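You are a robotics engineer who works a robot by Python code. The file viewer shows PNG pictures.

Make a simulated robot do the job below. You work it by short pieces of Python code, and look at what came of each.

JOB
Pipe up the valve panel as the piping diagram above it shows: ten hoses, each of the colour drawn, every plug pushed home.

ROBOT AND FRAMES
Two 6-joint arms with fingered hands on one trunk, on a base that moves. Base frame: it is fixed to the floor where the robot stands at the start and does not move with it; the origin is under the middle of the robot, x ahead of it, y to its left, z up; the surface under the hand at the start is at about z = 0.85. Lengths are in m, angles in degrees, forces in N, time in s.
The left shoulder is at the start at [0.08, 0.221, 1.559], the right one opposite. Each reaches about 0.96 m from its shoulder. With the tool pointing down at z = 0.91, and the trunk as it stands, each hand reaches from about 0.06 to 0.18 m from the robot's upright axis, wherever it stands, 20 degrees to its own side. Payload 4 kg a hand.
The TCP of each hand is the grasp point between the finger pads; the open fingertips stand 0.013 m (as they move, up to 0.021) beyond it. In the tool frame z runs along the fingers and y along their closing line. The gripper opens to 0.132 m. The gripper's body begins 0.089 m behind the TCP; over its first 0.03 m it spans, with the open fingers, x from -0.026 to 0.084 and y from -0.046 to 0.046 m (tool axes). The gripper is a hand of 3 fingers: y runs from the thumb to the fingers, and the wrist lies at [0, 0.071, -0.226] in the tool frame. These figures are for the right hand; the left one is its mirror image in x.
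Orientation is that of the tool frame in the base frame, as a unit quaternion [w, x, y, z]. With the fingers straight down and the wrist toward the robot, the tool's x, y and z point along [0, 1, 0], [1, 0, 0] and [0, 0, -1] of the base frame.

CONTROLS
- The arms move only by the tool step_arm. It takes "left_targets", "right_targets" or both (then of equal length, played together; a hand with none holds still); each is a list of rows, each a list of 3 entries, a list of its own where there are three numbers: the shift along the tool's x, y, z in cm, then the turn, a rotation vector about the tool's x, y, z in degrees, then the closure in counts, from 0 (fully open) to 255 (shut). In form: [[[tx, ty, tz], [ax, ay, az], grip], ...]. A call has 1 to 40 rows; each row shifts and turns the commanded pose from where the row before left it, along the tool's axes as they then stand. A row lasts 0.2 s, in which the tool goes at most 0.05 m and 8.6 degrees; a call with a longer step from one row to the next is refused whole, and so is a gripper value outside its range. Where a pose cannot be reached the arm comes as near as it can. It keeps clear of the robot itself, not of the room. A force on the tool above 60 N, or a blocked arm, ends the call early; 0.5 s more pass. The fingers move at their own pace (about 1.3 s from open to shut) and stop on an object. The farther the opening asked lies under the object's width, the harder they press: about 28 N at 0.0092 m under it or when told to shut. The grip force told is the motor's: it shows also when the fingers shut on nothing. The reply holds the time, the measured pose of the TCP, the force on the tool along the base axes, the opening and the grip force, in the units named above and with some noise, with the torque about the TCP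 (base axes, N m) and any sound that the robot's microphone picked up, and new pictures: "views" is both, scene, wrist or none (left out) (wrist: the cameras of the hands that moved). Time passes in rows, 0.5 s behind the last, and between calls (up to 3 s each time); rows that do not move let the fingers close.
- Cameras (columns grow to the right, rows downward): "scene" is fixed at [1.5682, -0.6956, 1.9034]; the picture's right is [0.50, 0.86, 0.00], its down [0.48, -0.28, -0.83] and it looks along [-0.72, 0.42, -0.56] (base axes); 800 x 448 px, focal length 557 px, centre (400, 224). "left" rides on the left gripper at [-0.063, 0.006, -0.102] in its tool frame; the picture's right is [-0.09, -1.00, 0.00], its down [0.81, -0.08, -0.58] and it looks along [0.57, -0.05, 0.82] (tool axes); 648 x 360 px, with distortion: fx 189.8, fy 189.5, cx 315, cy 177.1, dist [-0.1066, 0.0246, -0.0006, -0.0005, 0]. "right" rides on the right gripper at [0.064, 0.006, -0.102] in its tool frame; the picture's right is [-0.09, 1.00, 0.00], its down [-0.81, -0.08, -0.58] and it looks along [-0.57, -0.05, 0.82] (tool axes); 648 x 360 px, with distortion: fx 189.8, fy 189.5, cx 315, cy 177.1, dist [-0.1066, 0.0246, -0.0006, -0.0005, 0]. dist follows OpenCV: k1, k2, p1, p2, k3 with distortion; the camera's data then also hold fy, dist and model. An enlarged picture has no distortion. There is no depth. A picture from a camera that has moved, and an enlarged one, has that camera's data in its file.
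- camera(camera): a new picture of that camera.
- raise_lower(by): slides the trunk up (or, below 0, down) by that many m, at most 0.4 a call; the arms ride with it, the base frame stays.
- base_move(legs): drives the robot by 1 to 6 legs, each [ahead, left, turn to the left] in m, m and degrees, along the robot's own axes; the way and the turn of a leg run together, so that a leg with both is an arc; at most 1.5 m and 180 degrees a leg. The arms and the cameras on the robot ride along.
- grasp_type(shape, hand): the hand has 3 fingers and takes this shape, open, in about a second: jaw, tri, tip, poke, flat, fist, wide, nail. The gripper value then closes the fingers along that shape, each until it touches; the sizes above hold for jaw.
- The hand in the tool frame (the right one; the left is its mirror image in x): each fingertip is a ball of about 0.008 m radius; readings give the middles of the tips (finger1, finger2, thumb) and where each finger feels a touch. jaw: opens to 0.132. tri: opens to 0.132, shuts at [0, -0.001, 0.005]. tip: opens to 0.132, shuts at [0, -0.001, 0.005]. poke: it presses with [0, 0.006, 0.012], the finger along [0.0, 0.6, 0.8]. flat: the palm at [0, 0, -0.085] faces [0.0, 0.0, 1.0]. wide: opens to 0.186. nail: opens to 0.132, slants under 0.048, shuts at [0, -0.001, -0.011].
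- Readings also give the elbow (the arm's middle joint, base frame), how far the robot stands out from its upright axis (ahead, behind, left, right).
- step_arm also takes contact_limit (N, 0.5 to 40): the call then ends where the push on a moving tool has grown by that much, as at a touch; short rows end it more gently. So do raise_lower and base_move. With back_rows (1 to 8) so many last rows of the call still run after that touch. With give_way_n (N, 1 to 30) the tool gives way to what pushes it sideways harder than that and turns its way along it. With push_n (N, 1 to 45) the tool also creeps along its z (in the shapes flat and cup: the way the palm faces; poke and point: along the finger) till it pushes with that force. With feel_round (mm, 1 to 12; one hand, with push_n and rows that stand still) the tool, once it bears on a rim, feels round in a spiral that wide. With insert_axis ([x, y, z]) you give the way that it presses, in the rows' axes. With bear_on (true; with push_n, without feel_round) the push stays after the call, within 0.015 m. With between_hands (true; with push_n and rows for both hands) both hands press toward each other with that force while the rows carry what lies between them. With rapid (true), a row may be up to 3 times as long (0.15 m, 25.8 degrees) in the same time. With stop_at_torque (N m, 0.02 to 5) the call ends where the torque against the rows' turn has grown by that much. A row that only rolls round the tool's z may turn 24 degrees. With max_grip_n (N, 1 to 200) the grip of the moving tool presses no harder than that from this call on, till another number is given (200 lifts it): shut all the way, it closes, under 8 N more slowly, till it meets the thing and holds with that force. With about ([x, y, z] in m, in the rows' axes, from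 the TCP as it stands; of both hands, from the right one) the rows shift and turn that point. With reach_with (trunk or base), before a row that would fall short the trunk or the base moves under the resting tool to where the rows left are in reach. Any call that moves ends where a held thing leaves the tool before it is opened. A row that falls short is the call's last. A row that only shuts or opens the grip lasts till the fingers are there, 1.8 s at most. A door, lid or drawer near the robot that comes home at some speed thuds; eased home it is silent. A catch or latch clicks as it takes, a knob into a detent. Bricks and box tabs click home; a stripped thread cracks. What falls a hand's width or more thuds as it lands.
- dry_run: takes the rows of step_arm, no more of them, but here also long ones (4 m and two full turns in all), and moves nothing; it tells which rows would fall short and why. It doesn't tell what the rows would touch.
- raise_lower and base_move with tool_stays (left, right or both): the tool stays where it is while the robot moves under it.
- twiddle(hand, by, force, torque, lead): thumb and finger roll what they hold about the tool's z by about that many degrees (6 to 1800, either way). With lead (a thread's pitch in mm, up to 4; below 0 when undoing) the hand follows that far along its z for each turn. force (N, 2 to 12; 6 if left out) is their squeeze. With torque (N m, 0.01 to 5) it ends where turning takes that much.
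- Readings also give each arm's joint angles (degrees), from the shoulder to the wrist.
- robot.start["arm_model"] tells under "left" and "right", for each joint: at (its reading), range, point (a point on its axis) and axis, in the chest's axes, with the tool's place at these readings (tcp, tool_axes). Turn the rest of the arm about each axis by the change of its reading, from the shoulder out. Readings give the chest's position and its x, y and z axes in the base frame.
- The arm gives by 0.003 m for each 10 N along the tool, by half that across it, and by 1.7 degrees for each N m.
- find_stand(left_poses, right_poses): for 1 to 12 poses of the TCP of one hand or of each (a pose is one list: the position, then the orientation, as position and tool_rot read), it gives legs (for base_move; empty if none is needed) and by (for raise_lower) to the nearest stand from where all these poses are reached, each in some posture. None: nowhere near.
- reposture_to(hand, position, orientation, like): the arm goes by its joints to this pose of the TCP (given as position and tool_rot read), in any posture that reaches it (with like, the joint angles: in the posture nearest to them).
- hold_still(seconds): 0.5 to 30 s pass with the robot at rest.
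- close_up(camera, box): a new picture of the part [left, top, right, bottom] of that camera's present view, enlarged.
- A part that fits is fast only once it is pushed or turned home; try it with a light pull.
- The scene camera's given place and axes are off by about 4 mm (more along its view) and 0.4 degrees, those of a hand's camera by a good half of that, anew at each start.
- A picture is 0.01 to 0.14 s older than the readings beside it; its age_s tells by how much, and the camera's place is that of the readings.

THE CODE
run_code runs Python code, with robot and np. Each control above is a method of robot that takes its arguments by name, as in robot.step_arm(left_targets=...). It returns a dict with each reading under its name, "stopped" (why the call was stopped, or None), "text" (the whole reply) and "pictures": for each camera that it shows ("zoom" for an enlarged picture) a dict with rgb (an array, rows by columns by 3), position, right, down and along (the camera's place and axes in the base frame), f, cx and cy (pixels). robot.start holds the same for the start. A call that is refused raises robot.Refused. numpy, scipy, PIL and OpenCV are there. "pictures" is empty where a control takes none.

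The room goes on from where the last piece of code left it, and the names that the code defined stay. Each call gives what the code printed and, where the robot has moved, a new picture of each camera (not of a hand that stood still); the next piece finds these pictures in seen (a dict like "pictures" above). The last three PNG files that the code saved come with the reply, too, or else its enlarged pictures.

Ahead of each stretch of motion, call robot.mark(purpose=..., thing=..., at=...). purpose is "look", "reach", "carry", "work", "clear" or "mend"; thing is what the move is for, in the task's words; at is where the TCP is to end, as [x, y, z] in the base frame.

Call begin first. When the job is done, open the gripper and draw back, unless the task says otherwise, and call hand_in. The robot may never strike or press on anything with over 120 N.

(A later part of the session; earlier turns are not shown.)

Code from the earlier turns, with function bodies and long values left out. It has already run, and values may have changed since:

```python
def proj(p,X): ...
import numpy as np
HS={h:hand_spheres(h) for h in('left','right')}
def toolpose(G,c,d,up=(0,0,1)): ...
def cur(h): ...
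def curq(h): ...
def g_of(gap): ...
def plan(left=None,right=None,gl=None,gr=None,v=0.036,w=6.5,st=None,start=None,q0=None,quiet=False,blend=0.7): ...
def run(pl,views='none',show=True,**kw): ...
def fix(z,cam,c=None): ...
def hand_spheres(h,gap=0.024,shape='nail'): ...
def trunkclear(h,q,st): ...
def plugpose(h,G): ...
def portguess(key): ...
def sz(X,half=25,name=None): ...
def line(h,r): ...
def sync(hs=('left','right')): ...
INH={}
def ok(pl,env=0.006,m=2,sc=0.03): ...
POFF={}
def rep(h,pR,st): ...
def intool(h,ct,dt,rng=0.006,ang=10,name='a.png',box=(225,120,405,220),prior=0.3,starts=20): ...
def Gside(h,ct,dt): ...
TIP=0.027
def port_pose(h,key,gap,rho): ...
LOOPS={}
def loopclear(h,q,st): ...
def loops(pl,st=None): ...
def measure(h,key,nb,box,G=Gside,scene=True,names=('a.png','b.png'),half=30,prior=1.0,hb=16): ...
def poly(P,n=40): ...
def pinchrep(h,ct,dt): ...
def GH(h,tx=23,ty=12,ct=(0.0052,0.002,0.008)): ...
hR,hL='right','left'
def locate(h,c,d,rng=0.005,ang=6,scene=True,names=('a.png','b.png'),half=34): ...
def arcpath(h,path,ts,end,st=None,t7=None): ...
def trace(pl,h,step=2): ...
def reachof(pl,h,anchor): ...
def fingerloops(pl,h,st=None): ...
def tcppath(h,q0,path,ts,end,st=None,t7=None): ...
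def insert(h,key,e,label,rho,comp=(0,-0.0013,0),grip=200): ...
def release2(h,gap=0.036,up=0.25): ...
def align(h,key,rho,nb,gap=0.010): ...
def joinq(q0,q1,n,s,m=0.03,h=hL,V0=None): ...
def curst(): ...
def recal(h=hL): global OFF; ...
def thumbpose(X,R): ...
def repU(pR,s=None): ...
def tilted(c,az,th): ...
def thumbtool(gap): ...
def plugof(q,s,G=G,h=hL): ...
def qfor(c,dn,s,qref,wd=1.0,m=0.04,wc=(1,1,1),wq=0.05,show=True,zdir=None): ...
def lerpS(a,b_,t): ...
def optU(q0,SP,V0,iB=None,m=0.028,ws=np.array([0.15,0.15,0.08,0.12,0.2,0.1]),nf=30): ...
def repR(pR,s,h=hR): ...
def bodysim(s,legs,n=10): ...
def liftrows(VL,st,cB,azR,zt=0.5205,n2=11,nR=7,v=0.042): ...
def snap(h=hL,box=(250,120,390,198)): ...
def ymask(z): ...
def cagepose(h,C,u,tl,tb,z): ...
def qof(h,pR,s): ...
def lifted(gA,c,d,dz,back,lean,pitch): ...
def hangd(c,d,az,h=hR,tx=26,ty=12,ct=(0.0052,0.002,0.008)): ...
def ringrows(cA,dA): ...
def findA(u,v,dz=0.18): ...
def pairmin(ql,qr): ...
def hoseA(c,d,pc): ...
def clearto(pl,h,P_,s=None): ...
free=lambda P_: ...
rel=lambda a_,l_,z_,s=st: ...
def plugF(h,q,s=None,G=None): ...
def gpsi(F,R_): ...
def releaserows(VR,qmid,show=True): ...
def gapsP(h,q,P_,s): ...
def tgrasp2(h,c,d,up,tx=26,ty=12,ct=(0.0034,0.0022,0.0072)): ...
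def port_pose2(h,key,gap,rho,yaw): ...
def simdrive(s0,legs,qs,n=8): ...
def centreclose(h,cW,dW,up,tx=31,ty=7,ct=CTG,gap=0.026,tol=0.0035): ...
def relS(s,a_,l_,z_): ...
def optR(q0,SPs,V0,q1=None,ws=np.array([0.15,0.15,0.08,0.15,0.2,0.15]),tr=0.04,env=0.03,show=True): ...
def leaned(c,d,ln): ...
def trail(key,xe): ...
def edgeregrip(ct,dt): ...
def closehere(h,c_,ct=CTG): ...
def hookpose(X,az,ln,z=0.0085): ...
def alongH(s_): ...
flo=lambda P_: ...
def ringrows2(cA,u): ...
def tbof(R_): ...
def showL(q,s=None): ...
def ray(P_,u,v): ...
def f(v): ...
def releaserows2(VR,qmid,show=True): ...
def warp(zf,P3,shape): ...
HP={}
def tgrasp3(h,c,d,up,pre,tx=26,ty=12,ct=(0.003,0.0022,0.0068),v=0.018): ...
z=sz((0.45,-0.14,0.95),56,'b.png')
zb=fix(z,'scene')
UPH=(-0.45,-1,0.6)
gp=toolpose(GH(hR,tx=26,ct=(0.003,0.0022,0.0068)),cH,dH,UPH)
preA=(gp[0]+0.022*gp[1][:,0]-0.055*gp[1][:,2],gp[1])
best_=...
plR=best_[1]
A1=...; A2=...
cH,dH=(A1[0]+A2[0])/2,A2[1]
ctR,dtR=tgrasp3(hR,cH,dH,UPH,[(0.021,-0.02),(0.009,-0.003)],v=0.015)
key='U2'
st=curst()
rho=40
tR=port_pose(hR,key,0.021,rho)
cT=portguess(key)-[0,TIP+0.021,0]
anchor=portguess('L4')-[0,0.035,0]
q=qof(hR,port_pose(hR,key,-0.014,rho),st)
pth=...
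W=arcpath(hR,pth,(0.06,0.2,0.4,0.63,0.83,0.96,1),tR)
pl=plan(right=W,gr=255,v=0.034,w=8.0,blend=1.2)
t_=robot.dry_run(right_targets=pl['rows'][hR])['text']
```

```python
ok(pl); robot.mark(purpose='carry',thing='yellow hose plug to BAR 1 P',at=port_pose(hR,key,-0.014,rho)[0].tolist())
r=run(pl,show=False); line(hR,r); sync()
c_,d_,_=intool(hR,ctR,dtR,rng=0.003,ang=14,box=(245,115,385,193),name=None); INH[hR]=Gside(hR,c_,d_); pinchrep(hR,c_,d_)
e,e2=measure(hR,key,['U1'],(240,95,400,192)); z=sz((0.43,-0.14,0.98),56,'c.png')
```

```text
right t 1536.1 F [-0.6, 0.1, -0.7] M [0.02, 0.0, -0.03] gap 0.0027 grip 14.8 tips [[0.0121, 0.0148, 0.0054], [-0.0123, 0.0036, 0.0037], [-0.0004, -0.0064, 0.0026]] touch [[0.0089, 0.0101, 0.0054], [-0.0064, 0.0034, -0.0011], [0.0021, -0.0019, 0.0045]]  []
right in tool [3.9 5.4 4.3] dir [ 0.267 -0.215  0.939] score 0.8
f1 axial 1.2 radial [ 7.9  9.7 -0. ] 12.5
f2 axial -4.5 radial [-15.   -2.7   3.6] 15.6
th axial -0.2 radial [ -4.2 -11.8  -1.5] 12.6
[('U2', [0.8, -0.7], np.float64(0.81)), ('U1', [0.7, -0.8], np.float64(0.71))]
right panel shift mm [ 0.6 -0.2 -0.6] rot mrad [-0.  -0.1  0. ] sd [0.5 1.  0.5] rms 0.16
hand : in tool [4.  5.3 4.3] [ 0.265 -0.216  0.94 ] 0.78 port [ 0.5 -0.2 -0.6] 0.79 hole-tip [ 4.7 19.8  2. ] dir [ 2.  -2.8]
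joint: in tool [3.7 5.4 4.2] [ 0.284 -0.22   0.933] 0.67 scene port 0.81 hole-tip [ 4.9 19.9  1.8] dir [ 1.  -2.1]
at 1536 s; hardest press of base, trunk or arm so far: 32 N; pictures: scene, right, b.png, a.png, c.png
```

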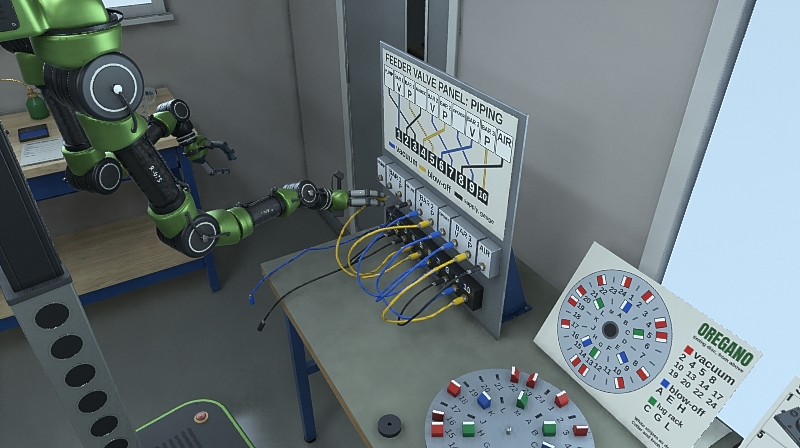

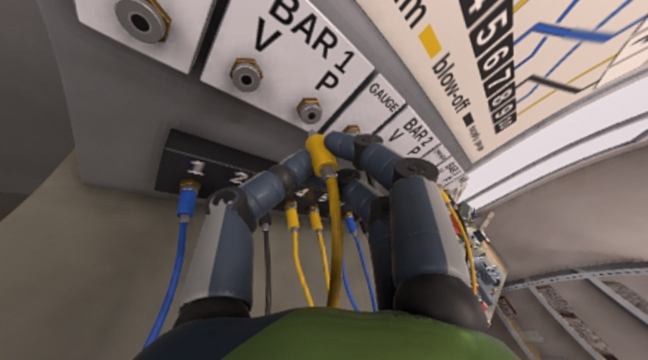

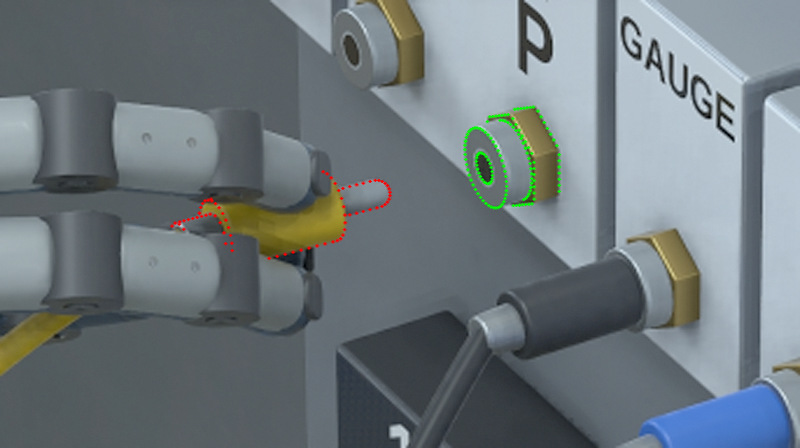

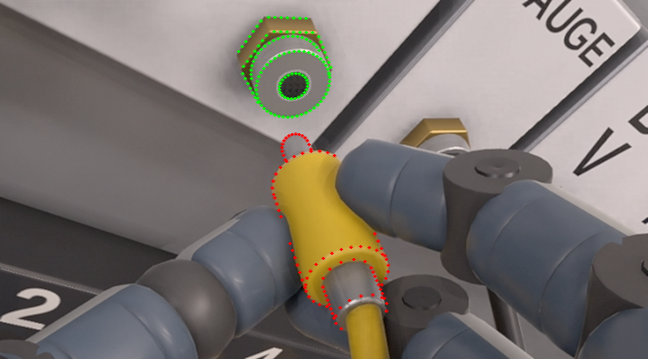

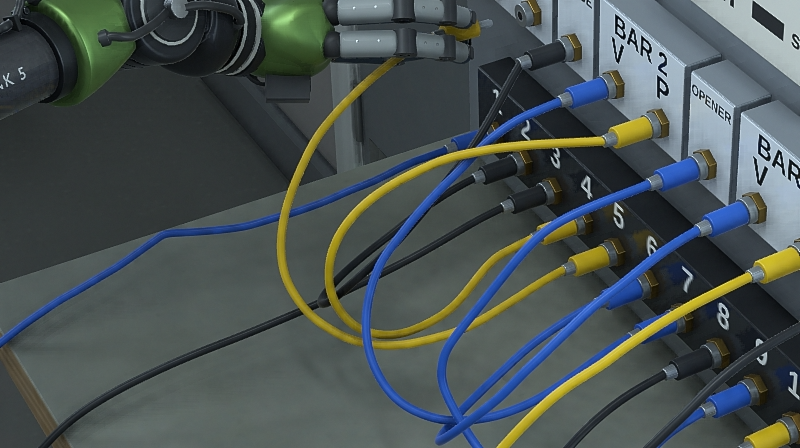

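```python
e,e2=align(hR,key,rho,[],gap=0.010); assert np.abs((e+e2)[[0,2]]/2).max()<0.004 and np.abs(e-e2).max()<0.0025
okk=insert(hR,key,0.4*e+0.6*e2,'yellow hose plug into BAR 1 P',rho,comp=(0,-0.0015,0),grip=25); print(okk)
```

```text
right t 1537.4 F [-0.2, -0.1, -0.3] M [0.01, 0.0, -0.01] gap 0.0039 grip 15.4 tips [[0.0121, 0.0148, 0.0054], [-0.0123, 0.0036, 0.0037], [-0.0004, -0.0064, 0.0026]] touch [[0.0086, 0.01, 0.0044], [-0.0063, 0.0048, -0.001], [0.0022, -0.0022, 0.0033]]  []
[('U2', [1.4, -0.0], np.float64(0.77))]
right panel shift mm [ 1.1 -0.5  0.2] rot mrad [-0. -0. -0.] sd [3.9 6.5 2.7] rms 0.0
hand : in tool [4.  5.4 4.3] [ 0.26  -0.217  0.941] 0.77 port [ 1.  -0.5  0.2] 0.8 hole-tip [-0.1 10.2  0.1] dir [ 0.4 -0.2]
joint: in tool [3.3 5.4 5.1] [ 0.283 -0.223  0.933] 0.66 scene port 0.81 hole-tip [-0.3  9.6  0.2] dir [-0.8  0.6]
right t 1539.8 F [-1.2, -0.2, -1.4] M [0.0, 0.03, -0.02] gap 0.0017 grip 16.0 tips [[0.0118, 0.0139, 0.0054], [-0.0118, 0.0027, 0.0048], [-0.0003, -0.0081, 0.0033]] touch [[0.0078, 0.0099, 0.0047], [-0.005, 0.003, -0.0002], [0.0017, -0.0022, 0.0038]] stopped in row 9 (right hand): the force on the tool changed by as muc []
moved [-0.4 16.4 -0.1] stem in about 6.6 rows 9
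port [ 2.   0.  -0.6] 0.82 | gap mm 7.1 tilt deg x,z [0.6 1.3] mouth [0.  0.1] score 0.83 in tool [2.8 5.2 6.2]
right t 1542.3 F [0.5, -16.2, 2.3] M [0.16, -0.03, 0.03] gap 0.0041 grip 24.9 tips [[0.0119, 0.0147, 0.0039], [-0.0117, -0.0015, 0.0019], [0.0003, -0.006, 0.0022]] touch [[0.0094, 0.0112, 0.0044], None, [0.0009, -0.0021, 0.0032]]  ['heard: snap']
moved [-2.8  8.2 -1.6] ['heard: snap']
True
at 1542 s; hardest press of base, trunk or arm so far: 32 N; pictures: scene, right, c.png, a.png, b.png
```

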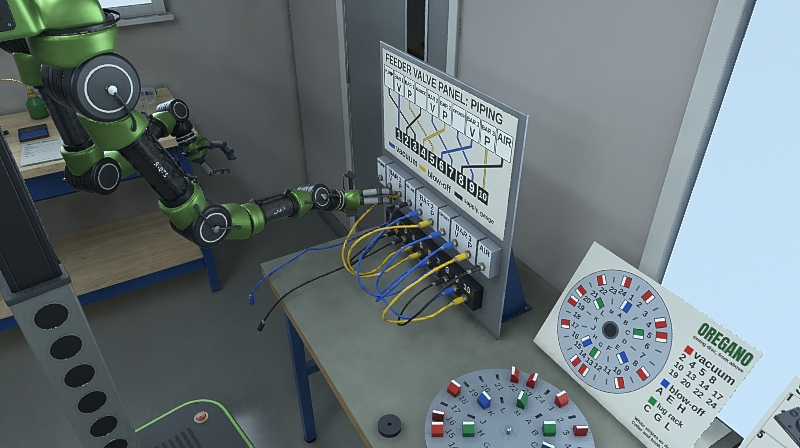

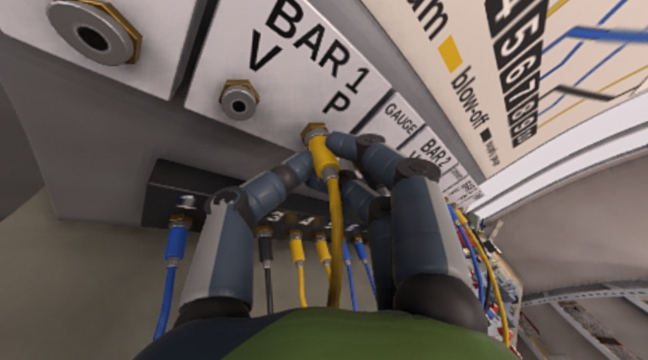

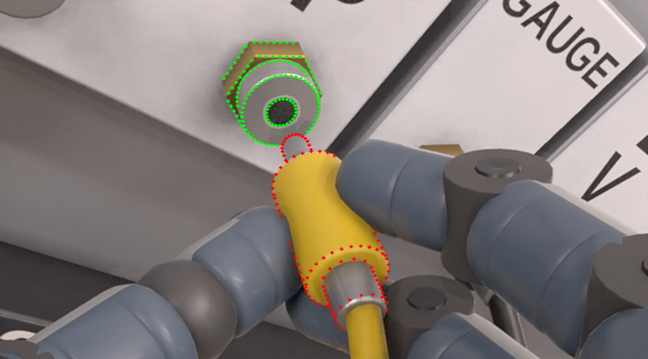

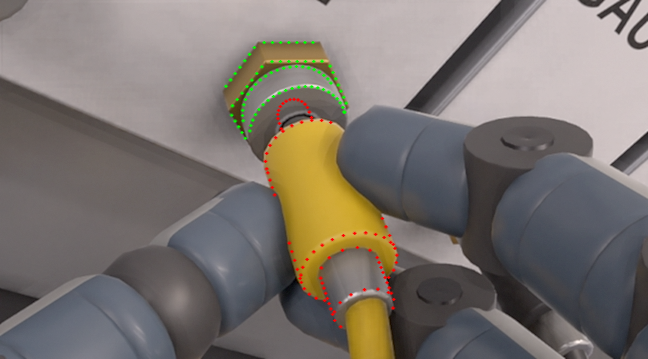

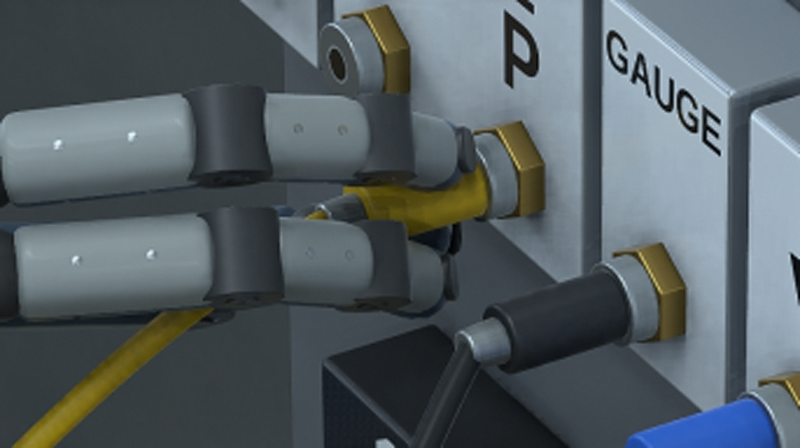

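```python
robot.mark(purpose='clear',thing='yellow hose plug in BAR 1 P',at=[0.33,-0.15,1.16])
release2(hR,0.034,up=0.2); st=curst(); p,R=cur(hR); xs=R[:,0]; print(xs,curq(hR)); HS[hR]=hand_spheres(hR,0.034,'jaw')
W=[(p+0.026*xs+[0,-0.014,0.004],R,'l'),(p+[-0.038,-0.055,0.052],R,'l'),(p+[-0.06,-0.12,0.065],R,'l')]
p1=plan(right=W,v=0.03,w=7,blend=1.2,quiet=True); fingerloops(p1,hR); loops(p1); ok(p1)
LOOPS['L4']=poly([(0.489,-0.005,0.934),(0.489,-0.05,0.928),(0.48,-0.12,0.905),(0.46,-0.18,0.905),(0.435,-0.215,0.945),(0.405,-0.205,1.0),(0.385,-0.15,1.045),(0.373,-0.09,1.066),(0.371,-0.045,1.074),(0.371,-0.005,1.074)],90)
cH,dH=HP['b4']; UPH=(0.1,-1,0.3); gp=toolpose(GH(hR,tx=26,ct=(0.003,0.0022,0.0068)),cH,dH,UPH); preA=(gp[0]+0.018*gp[1][:,0]-0.055*gp[1][:,2],gp[1])
W2=W+tcppath(hR,p1['QQ'][hR][-1],[(0.28,-0.27,1.08),(0.262,-0.37,0.975),(0.258,-0.445,0.875)],(0.35,0.7,0.93),preA)
plR=plan(right=W2,gr=g_of(0.033),v=0.036,w=7.8,blend=1.2); tc=[int(1e3*trunkclear(hR,q,st)) for q in plR['QQ'][hR]]; lc=[int(1e3*loopclear(hR,q,st)[0]) for q in plR['QQ'][hR]]; print(tc,lc); ok(plR)
t_=robot.dry_run(right_targets=plR['rows'][hR])['text']; print(t_[:60])
if t_.startswith('every row') and min(lc[4:])>12 and min(tc)>25:
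    robot.mark(purpose='reach',thing='blue hose of port 1, second plug hanging over the front edge',at=gp[0].tolist())
    r=run(plR,show=False); line(hR,r); sync(); A1,A2=locate(hR,cH,dH,rng=0.006,ang=8); z=sz((0.39,-0.12,0.98),50,'c.png')
```

```text
right t 1543.4 F [0.6, -0.3, 0.5] M [0.01, 0.01, 0.0] gap 0.0356 grip 0.1 tips [[0.0117, 0.0272, 0.0051], [-0.012, 0.0215, 0.0049], [0.0006, -0.0266, 0.0044]] touch None  []
[-0.618   0.2659  0.7399] [-10.7  13.6  67.6 -20.6 -20.6  80.2]
fingers to loops [23, 38, 56, 75, 95, 113, 127, 132]
right loops (0.024, 'L1', 0, 83) row 0 [24, 38, 56, 76, 95, 114, 128, 133]
right 27 rows {'margin': (30.7, 26, 'J4'), 'env': (0.021, 0, 14, 'U2'), 'trunk': 0.048, 'jump': 7} end [-60. -11.  78. -34. -84. -10.]
arm-arm (0.184, 24)
[145, 131, 111, 91, 73, 60, 52, 48, 48, 51, 56, 63, 69, 75, 77, 77, 76, 76, 76, 75, 75, 74, 73, 72, 70, 70, 68] [13, 18, 37, 56, 73, 87, 94, 100, 107, 117, 128, 137, 143, 145, 134, 124, 115, 102, 87, 70, 55, 45, 40, 38, 36, 33, 32]
every row is in reach
right fingertips at the last pose, as 
right t 1549.4 F [0.1, -0.2, 0.1] M [-0.03, 0.02, -0.01] gap 0.0325 grip 0.0 tips [[0.0113, 0.0243, 0.0049], [-0.0114, 0.0244, 0.0047], [0.0001, -0.0255, 0.0044]] touch None  []
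hand  [ 0.2483 -0.441   0.7766] [-0.014  0.017 -1.   ] 0.73
joint [ 0.2479 -0.4399  0.7755] [-0.013  0.005 -1.   ] 0.68
at 1549 s; hardest press of base, trunk or arm so far: 32 N; pictures: scene, right, b.png, a.png, c.png
```

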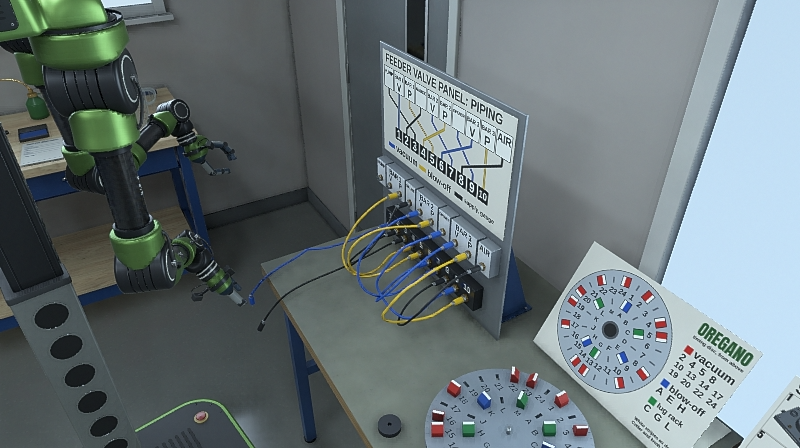

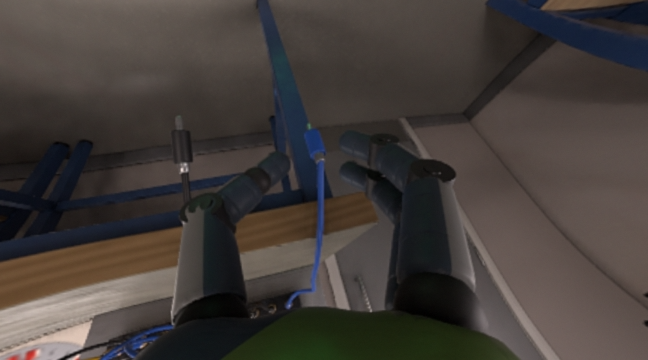

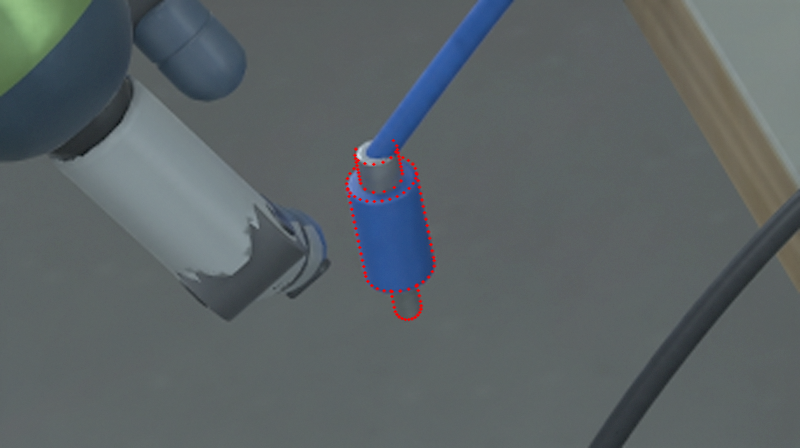

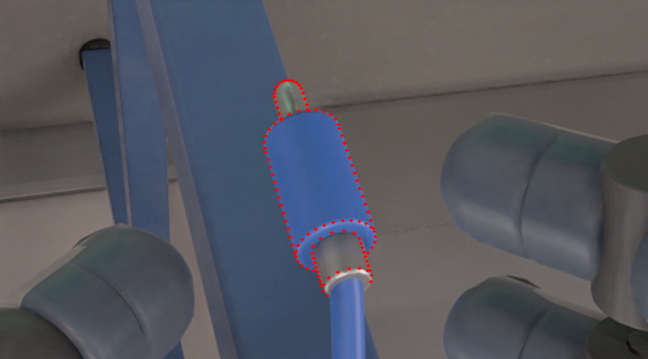

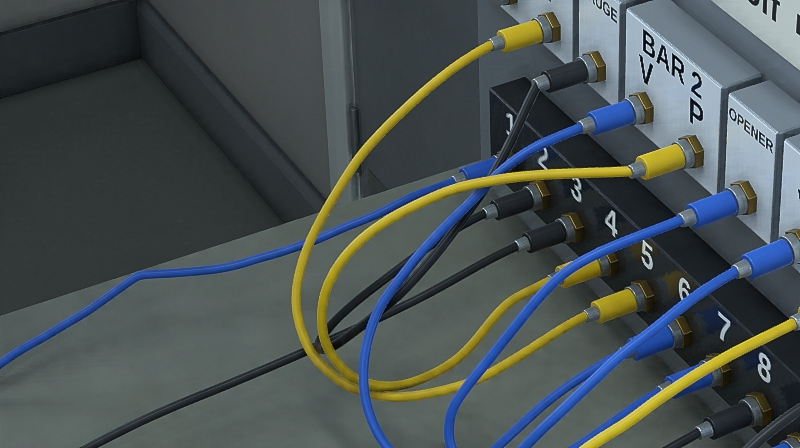

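```python
LB4=LOOPS.pop('L0'); cH,dH=(A1[0]+A2[0])/2,A2[1]; HS[hR]=hand_spheres(hR,0.03,'jaw')
ctR,dtR=tgrasp3(hR,cH,dH,UPH,[(0.018,-0.02),(0.009,-0.003)],v=0.015)
key='U1'; POFF[key]=np.zeros(3); st=recal(hR); rho=40
tR=port_pose(hR,key,0.021,rho); cT=portguess(key)-[0,TIP+0.021,0]; anchor=portguess('L0')-[0,0.035,0]; q=qof(hR,port_pose(hR,key,-0.014,rho),st); print(rep(hR,port_pose(hR,key,-0.014,rho),st),loopclear(hR,q,st))
pth=[(0.25,-0.444,0.84),(0.254,-0.403,0.925),(0.262,-0.33,1.005),(0.274,-0.25,1.062),(0.291,-0.175,1.086),(0.308,-0.105,1.082),cT]
W=arcpath(hR,pth,(0.05,0.17,0.36,0.6,0.82,0.96,1),tR)
pl=plan(right=W,gr=255,v=0.034,w=8.0,blend=1.2); trace(pl,hR,4); loops(pl); reachof(pl,hR,anchor); print([int(1e3*trunkclear(hR,q,st)) for q in pl['QQ'][hR]]); t_=robot.dry_run(right_targets=pl['rows'][hR])['text']; print(t_[:80])
```

```text
right loops (0.056, 'L2', 17, 25) row 6 [81, 75, 69, 64, 59, 57, 56]
right t 1551.1 F [0.3, 0.3, 0.4] M [0.01, 0.01, 0.02] gap 0.0296 grip 0.2 tips [[0.0128, 0.0232, 0.0057], [-0.0123, 0.0222, 0.0054], [0.0003, -0.024, 0.0047]] touch None  []
right in tool [2.8 3.9 6.8] dir [ 0.417 -0.19   0.889] score 0.7
off by 1.8
right t 1553.0 F [-0.5, 0.5, 0.8] M [0.0, -0.02, 0.01] gap 0.0072 grip 10.7 tips [[0.0109, 0.0114, 0.0048], [-0.0119, 0.0043, 0.0028], [0.0002, -0.01, 0.0016]] touch [[0.0077, 0.0088, 0.0048], [-0.0058, 0.008, -0.0017], [-0.0005, -0.0046, 0.0037]]  []
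right in tool [2.3 3.6 5.2] dir [ 0.206 -0.219  0.954] score 0.74
f1 axial -0.3 radial [ 8.6  7.7 -0.1] 11.6
f2 axial -5.4 radial [-13.1  -0.5   2.7] 13.4
th axial -0.9 radial [ -2.  -13.8  -2.7] 14.2
model err mm [0.2 0.8 1.4] deg [-0.1   0.17  0.01] elbow [ 0.484  -0.6677  1.1994] [-3.6  1.5  0.8] q [-53.1  -2.7  62.6 -35.9 -76.  -11.4]
[-16, 17, 60, -38, -17, 98] m58/J2 env 0.015 U1 tr 0.16 (0.029, 'L4', 2, 78)
right 23 rows {'margin': (39.5, 0, 'J4'), 'env': (0.045, 2, 0, 'table'), 'trunk': 0.047, 'jump': 9} end [-18.  12.  68. -38. -20.  98.]
arm-arm (0.208, 2)
0 [ 0.246 -0.441  0.787] d [-0.05  0.25 -0.97] hose side [-0.06  0.89  0.45] [-53, -5, 66, -36, -76, -11]
4 [ 0.253 -0.414  0.9  ] d [-0.35  0.47 -0.81] hose side [0.31 0.77 0.56] [-50, -20, 94, -36, -68, 3]
8 [ 0.26  -0.346  0.987] d [-0.46  0.7  -0.55] hose side [0.73 0.53 0.43] [-42, -22, 101, -36, -58, 23]
12 [ 0.27  -0.274  1.045] d [-0.42  0.87 -0.27] hose side [0.96 0.25 0.08] [-35, -17, 99, -36, -46, 45]
16 [ 0.286 -0.196  1.079] d [-0.26  0.96 -0.05] hose side [ 0.93  0.02 -0.37] [-28, -9, 92, -36, -33, 70]
20 [ 0.31  -0.085  1.079] d [-0.04  1.    0.01] hose side [ 0.67 -0.17 -0.72] [-20, 6, 75, -37, -22, 94]
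22 [ 0.315 -0.053  1.074] d [-0.  1.  0.] hose side [ 0.63 -0.21 -0.75] [-18, 12, 68, -38, -20, 98]
right loops (0.03, 'L4', 0, 77) row 22 [69, 73, 79, 87, 93, 100, 106, 112, 120, 126, 132, 138, 135, 126, 115, 102, 90, 78, 64, 48, 36, 31, 30]
from anchor [431, 426, 415, 403, 388, 374, 359, 344, 330, 317, 304, 291, 280, 268, 256, 243, 230, 215, 197, 177, 158, 147, 144]
[48, 59, 73, 75, 76, 77, 77, 77, 77, 76, 77, 74, 66, 59, 53, 49, 47, 49, 58, 75, 99, 120, 128]
every row is in reach
right fingertips at the last pose, as now bent (base frame
at 1553 s; hardest press of base, trunk or arm so far: 32 N; pictures: scene, right, b.png, a.png
```

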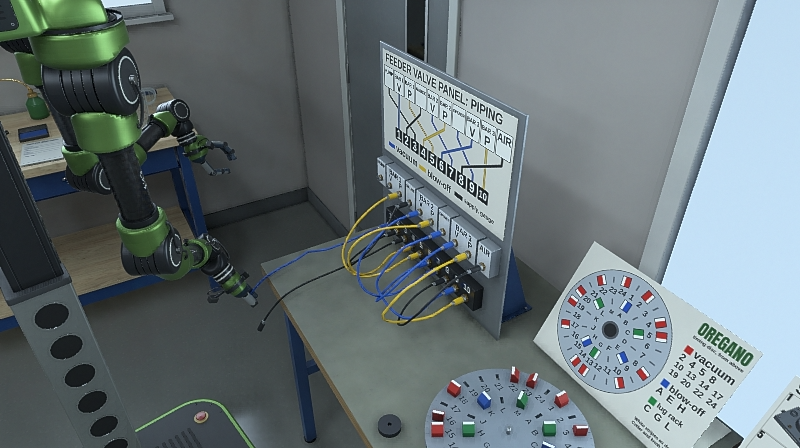

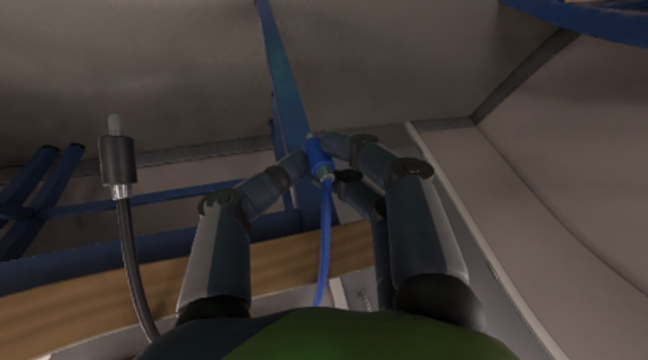

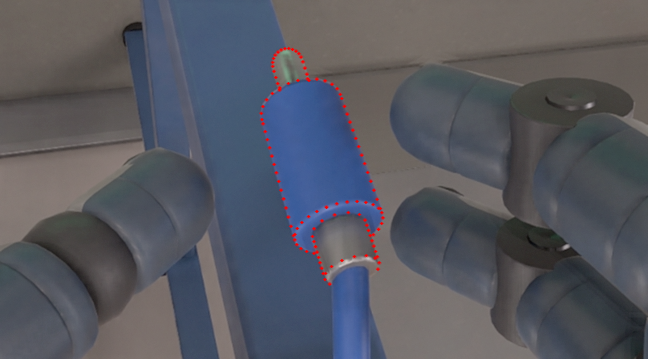

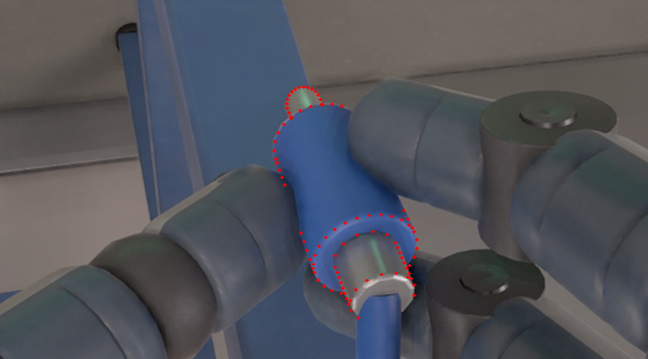

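```python
ok(pl); robot.mark(purpose='carry',thing='blue hose plug to BAR 1 V',at=port_pose(hR,key,-0.014,rho)[0].tolist())
r=run(pl,show=False); line(hR,r); sync()
c_,d_,_=intool(hR,ctR,dtR,rng=0.003,ang=14,box=(245,115,385,193),name=None); INH[hR]=Gside(hR,c_,d_); pinchrep(hR,c_,d_)
e,e2=measure(hR,key,['U0'],(240,95,400,192)); z=sz((0.33,-0.14,0.98),56,'c.png')
```

```text
right t 1558.3 F [0.2, -0.1, -0.5] M [0.0, 0.01, -0.03] gap 0.0044 grip 10.9 tips [[0.0119, 0.0137, 0.0063], [-0.0125, 0.0011, 0.0034], [0.0, -0.0083, 0.0018]] touch [[0.0074, 0.0105, 0.006], [-0.0051, 0.0049, -0.0019], [-0.0008, -0.0009, 0.004]]  []
right in tool [1.9 5.7 5.7] dir [ 0.057 -0.242  0.969] score 0.75
f1 axial -0.8 radial [10.1  7.8  1.4] 12.8
f2 axial -2.0 radial [-14.3  -5.   -0.4] 15.1
th axial -0.5 radial [ -1.9 -14.1  -3.4] 14.6
[('U1', [1.0, -0.3], np.float64(0.73)), ('U0', [0.2, -0.0], np.float64(0.66))]
right panel shift mm [-0.1 -1.9  0.5] rot mrad [-0.   0.2 -0.1] sd [0.4 1.1 0.5] rms 0.28
hand : in tool [2.  5.6 5.8] [ 0.056 -0.24   0.969] 0.74 port [-0.  -1.9  0.3] 0.77 hole-tip [ 0.2 21.7  3.1] dir [ 4.5 -7. ]
joint: in tool [2.1 5.6 5.7] [ 0.061 -0.243  0.968] 0.65 scene port 0.77 hole-tip [ 0.4 21.8  2.9] dir [ 4.3 -6.9]
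at 1559 s; hardest press of base, trunk or arm so far: 32 N; pictures: scene, right, b.png, a.png, c.png
```

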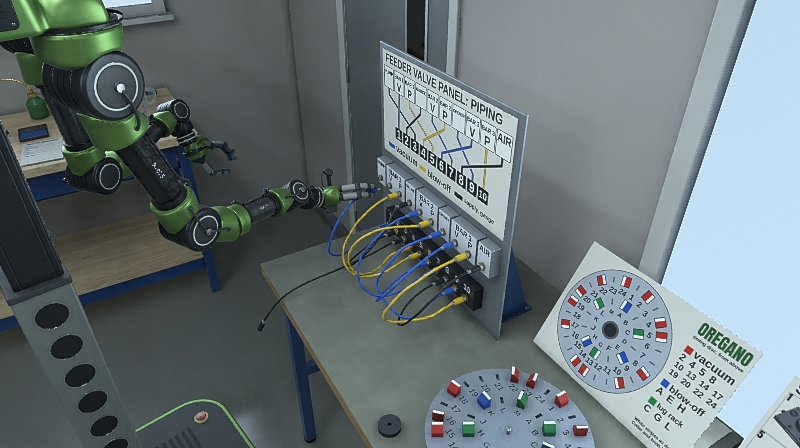

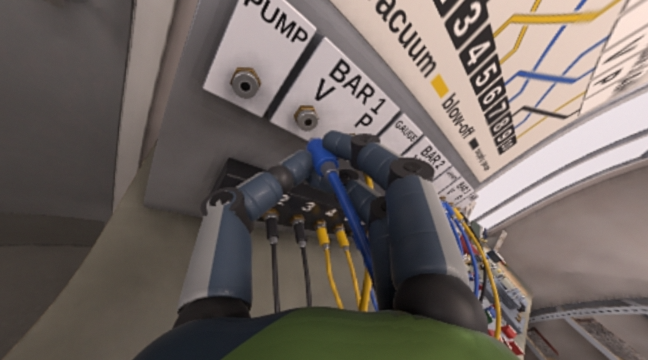

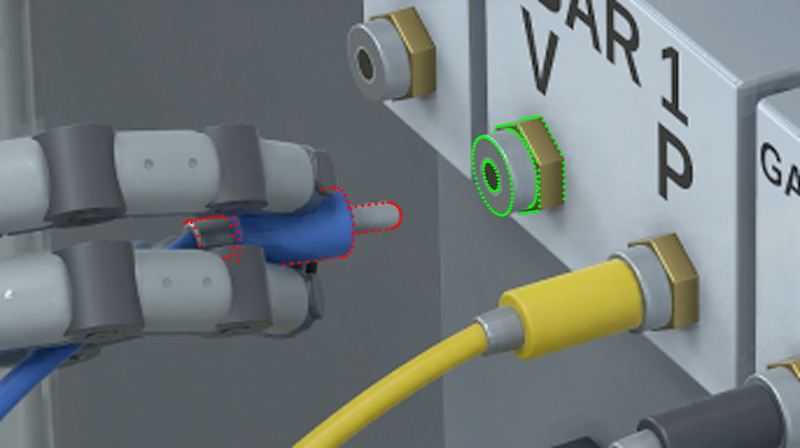

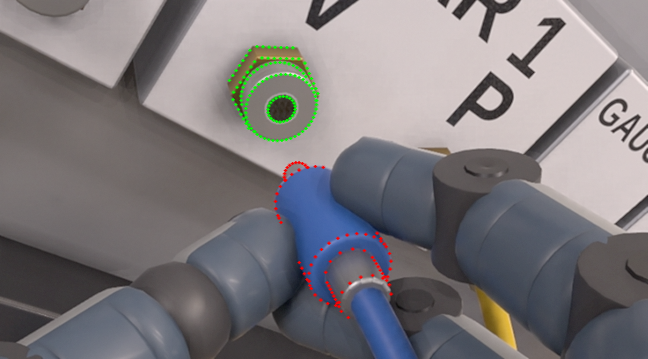

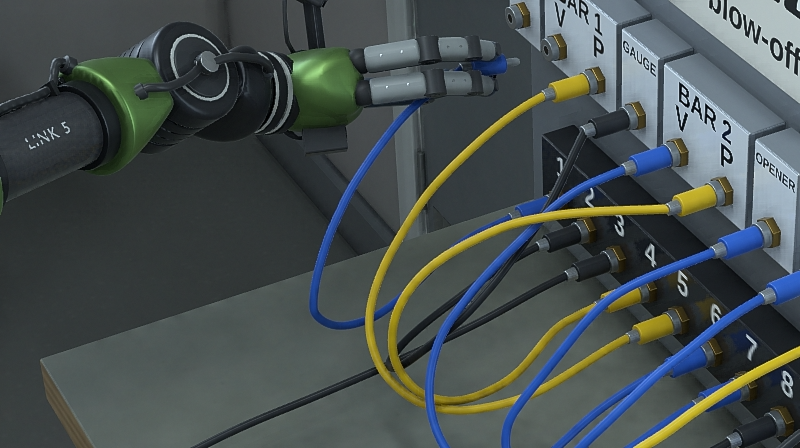

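```python
print(curq(hR))
for rho_ in (30,40,48,56):
    for gap in (0.01,-0.014):
        pp=port_pose(hR,key,gap,rho_); q=qof(hR,pp,st); print(rho_,gap,rep(hR,pp,st),loopclear(hR,q,st)[:2])
```

```text
[-18.8  11.5  68.4 -39.2 -20.4  99.2]
30 0.01 [-16, 13, 61, -99, -4, 164] m8/J5 env 0.040 U1 tr 0.14 (0.03, 'L4')
30 -0.014 [-14, 17, 55, -132, -4, -164] m8/J5 env 0.017 U1 tr 0.16 (0.028, 'L4')
40 0.01 [-16, 13, 61, -68, -7, 124] m48/J5 env 0.040 U1 tr 0.14 (0.029, 'L4')
40 -0.014 [-15, 17, 55, -80, -6, 135] m36/J5 env 0.017 U1 tr 0.16 (0.028, 'L4')
48 0.01 [-16, 13, 61, -61, -11, 110] m58/J2 env 0.040 U1 tr 0.14 (0.029, 'L4')
48 -0.014 [-15, 17, 55, -68, -9, 117] m52/J2 env 0.017 U1 tr 0.16 (0.028, 'L4')
56 0.01 [-16, 13, 60, -60, -14, 102] m58/J2 env 0.041 U1 tr 0.14 (0.029, 'L4')
56 -0.014 [-15, 17, 54, -65, -13, 106] m52/J2 env 0.017 U1 tr 0.16 (0.027, 'L4')
at 1559 s; hardest press of base, trunk or arm so far: 32 N; pictures: none, as the robot has not moved
```

```python
rho=52; POFF[key]=np.array([0.0003,-0.001,0.0])
pl=plan(right=[(*port_pose(hR,key,0.010,rho),'l')],v=0.008,w=2.8,quiet=True); ok(pl)
r=run(pl,show=False); line(hR,r); sync((hR,)); e,e2=measure(hR,key,[],(240,95,400,192),names=('c.png','b.png'))
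assert np.abs((e+e2)[[0,2]]/2).max()<0.004 and np.abs(e-e2).max()<0.0025
c_,d_,_=plugpose(hR,INH[hR]); print(np.degrees(d_[[0,2]])); assert np.abs(np.degrees(d_[[0,2]])).max()<3.5
okk=insert(hR,key,0.4*e+0.6*e2,'blue hose plug into BAR 1 V',rho,comp=(0,-0.0015,0),grip=25); print(okk)
```

```text
right t 1560.6 F [0.1, 0.0, -0.2] M [0.01, 0.0, 0.01] gap 0.0043 grip 10.6 tips [[0.0119, 0.0137, 0.0063], [-0.0114, 0.0012, 0.0021], [0.0, -0.0083, 0.0018]] touch [[0.0062, 0.01, 0.0061], [-0.0043, 0.0054, -0.0025], [0.0008, -0.0023, 0.0033]]  []
[('U1', [1.8, 0.1], np.float64(0.75))]
right panel shift mm [ 1.4 -0.7  0.2] rot mrad [ 0. -0. -0.] sd [3.5 7.2 1.2] rms 0.01
hand : in tool [1.9 5.7 5.8] [ 0.048 -0.232  0.971] 0.69 port [ 1.4 -0.7  0.2] 0.77 hole-tip [-1.4  9.5 -1. ] dir [0.8 0.3]
joint: in tool [1.9 5.7 5.9] [ 0.051 -0.236  0.97 ] 0.63 scene port 0.77 hole-tip [-1.3  9.4 -0.9] dir [0.6 0.2]
[0.8378 0.2798]
right t 1563.0 F [0.0, 0.9, 0.2] M [0.01, 0.0, 0.01] gap 0.0046 grip 15.1 tips [[0.0119, 0.0137, 0.0063], [-0.0123, -0.0002, 0.0017], [-0.0003, -0.0077, 0.0016]] touch [[0.0077, 0.01, 0.0052], None, [-0.0002, -0.0017, 0.0028]] stopped in row 9 (right hand): the force on the tool changed by as muc []
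moved [-3.3 16.1 -0.5] stem in about 6.6 rows 9
port [0.4 0.  0.3] 0.77 | gap mm 8.3 tilt deg x,z [ 1.3 -0.1] mouth [-0.1  0.1] score 0.73 in tool [1.3 6.1 6. ]
right t 1565.4 F [-0.5, -13.2, 3.2] M [0.1, -0.02, 0.02] gap 0.0035 grip 25.1 tips [[0.0119, 0.0137, 0.0063], [-0.0125, -0.0011, 0.0018], [0.0006, -0.0051, 0.0016]] touch [[0.008, 0.0114, 0.0055], [-0.0049, 0.013, -0.0088], [-0.0003, -0.0004, 0.0017]]  ['heard: snap']
moved [-1.6 10.4 -1.5] ['heard: snap']
True
at 1565 s; hardest press of base, trunk or arm so far: 32 N; pictures: scene, right, c.png, a.png, b.png
```

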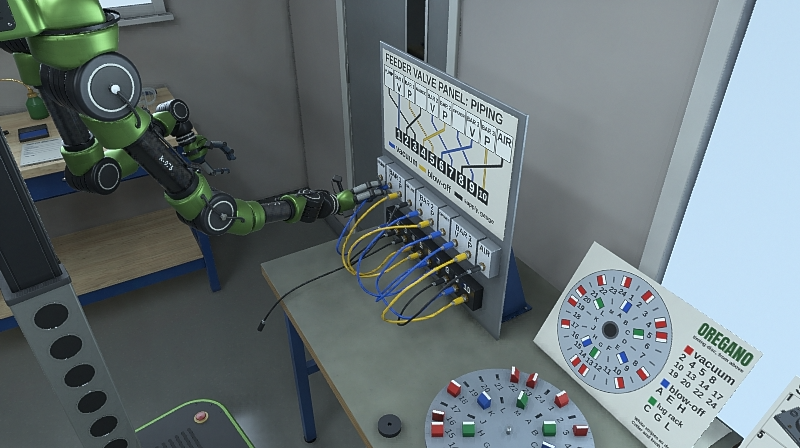

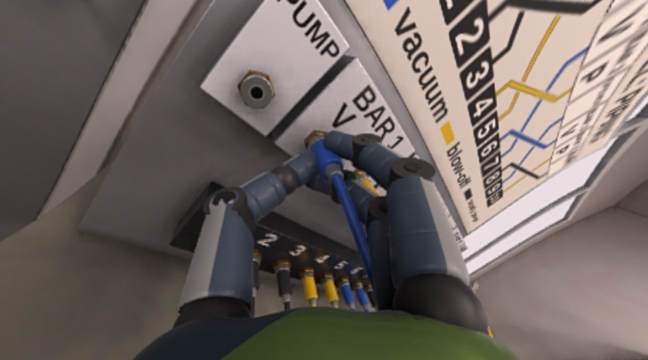

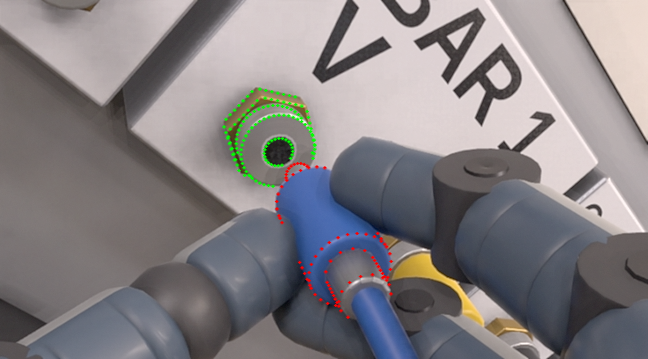

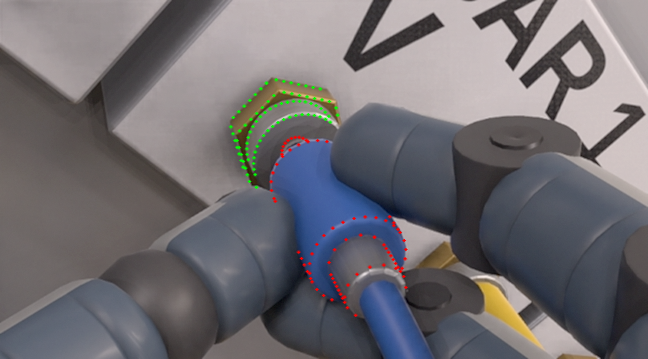

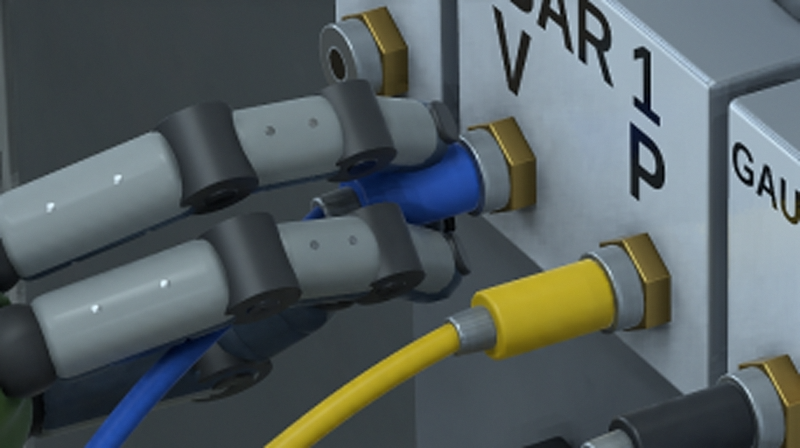

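```python
robot.mark(purpose='clear',thing='blue hose plug in BAR 1 V',at=[0.27,-0.15,1.15])
release2(hR,0.034,up=0.2); st=curst(); p,R=cur(hR); xs=R[:,0]; print(xs,curq(hR)); HS[hR]=hand_spheres(hR,0.034,'jaw')
W=[(p+0.028*xs+[0,-0.012,0.005],R,'l'),(p+[-0.044,-0.052,0.052],R,'l'),(p+[-0.046,-0.12,0.07],R,'l')]
p1=plan(right=W,v=0.03,w=7,blend=1.2,quiet=True); fingerloops(p1,hR); loops(p1); ok(p1)
LOOPS['L0']=poly([(0.313,-0.005,0.934),(0.313,-0.045,0.93),(0.31,-0.11,0.9),(0.31,-0.17,0.895),(0.312,-0.205,0.925),(0.315,-0.19,0.97),(0.318,-0.13,1.025),(0.316,-0.045,1.072),(0.315,-0.005,1.074)],90)
cH,dH=HP['k2']; LOOPS['L2']=poly([(0.401,-0.005,0.934),(0.4,-0.05,0.928),(0.395,-0.12,0.90),(0.388,-0.2,0.878),(0.383,-0.3,0.865),(0.378,-0.385,0.853),(0.37,-0.42,0.815),cH,cH+0.027*dH],90)
for upd_ in ((0.1,-1,0.6),(0.35,-1,0.6),(-0.2,-1,0.6)):
    gp=toolpose(GH(hR,tx=27,ct=(0.003,0.0022,0.0068)),cH,dH,upd_); print(upd_,rep(hR,gp,st))
UPH=(0.1,-1,0.6); gp=toolpose(GH(hR,tx=27,ct=(0.003,0.0022,0.0068)),cH,dH,UPH); preA=(gp[0]+0.026*gp[1][:,0]-0.045*gp[1][:,2],gp[1])
W2=W+tcppath(hR,p1['QQ'][hR][-1],[(0.29,-0.27,1.09),(0.33,-0.375,0.98),(0.362,-0.455,0.87)],(0.35,0.72,0.94),preA)
plR=plan(right=W2,gr=g_of(0.033),v=0.036,w=8,blend=1.2); tc=[int(1e3*trunkclear(hR,q,st)) for q in plR['QQ'][hR]]; lc=[int(1e3*loopclear(hR,q,st)[0]) for q in plR['QQ'][hR]]; print(tc,lc); ok(plR)
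t_=robot.dry_run(right_targets=plR['rows'][hR])['text']; print(t_[:60])
if t_.startswith('every row') and min(lc[4:])>10 and min(tc)>25:
    robot.mark(purpose='reach',thing='black hose of port 3, second plug hanging over the front edge',at=gp[0].tolist())
    r=run(plR,show=False); line(hR,r); sync(); A1,A2=locate(hR,cH,dH,rng=0.006,ang=8); z=sz((0.35,-0.12,0.98),50,'c.png')
```

```text
right t 1566.6 F [0.4, 0.6, -0.2] M [0.03, 0.02, 0.0] gap 0.0348 grip 0.0 tips [[0.0126, 0.0261, 0.005], [-0.0123, 0.0262, 0.0047], [0.0006, -0.0263, 0.0037]] touch None  []
[-0.7835  0.0543  0.619 ] [-14.9  17.4  54.9 -66.  -10.8 111.5]
fingers to loops [26, 43, 62, 79, 93, 104, 114, 117]
right loops (0.027, 'L4', 2, 78) row 0 [27, 44, 62, 80, 93, 104, 114, 118]
(0.1, -1, 0.6) [-20, -6, 68, -20, -78, -57] m36/J4 env 0.029 table tr 0.05
(0.35, -1, 0.6) [-16, -7, 69, -18, -70, -71] m44/J4 env 0.018 table tr 0.05
(-0.2, -1, 0.6) [-24, -2, 64, -20, -87, -42] m27/J4 env 0.028 table tr 0.06
right 27 rows {'margin': (29.4, 26, 'J4'), 'env': (0.022, 0, 14, 'U1'), 'trunk': 0.043, 'jump': 9} end [-20. -13.  83. -20. -86. -60.]
arm-arm (0.248, 11)
[159, 144, 121, 97, 76, 61, 52, 48, 48, 52, 59, 67, 74, 76, 75, 74, 74, 74, 74, 74, 73, 73, 70, 62, 52, 44, 42] [7, 21, 44, 64, 81, 90, 92, 91, 94, 98, 103, 107, 109, 113, 119, 128, 127, 117, 102, 85, 66, 51, 45, 41, 39, 28, 25]
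every row is in reach
right fingertips at the last pose, as 
right t 1572.5 F [-0.6, 0.2, 0.0] M [-0.01, -0.01, -0.03] gap 0.0341 grip 0.1 tips [[0.0117, 0.0253, 0.0057], [-0.0125, 0.0238, 0.0053], [0.0006, -0.0263, 0.0037]] touch None  []
hand  [ 0.3616 -0.4508  0.7653] [-0.057 -0.513 -0.856] 0.6
joint [ 0.3621 -0.4514  0.7672] [-0.054 -0.512 -0.857] 0.5
at 1573 s; hardest press of base, trunk or arm so far: 32 N; pictures: scene, right, b.png, a.png, c.png
```

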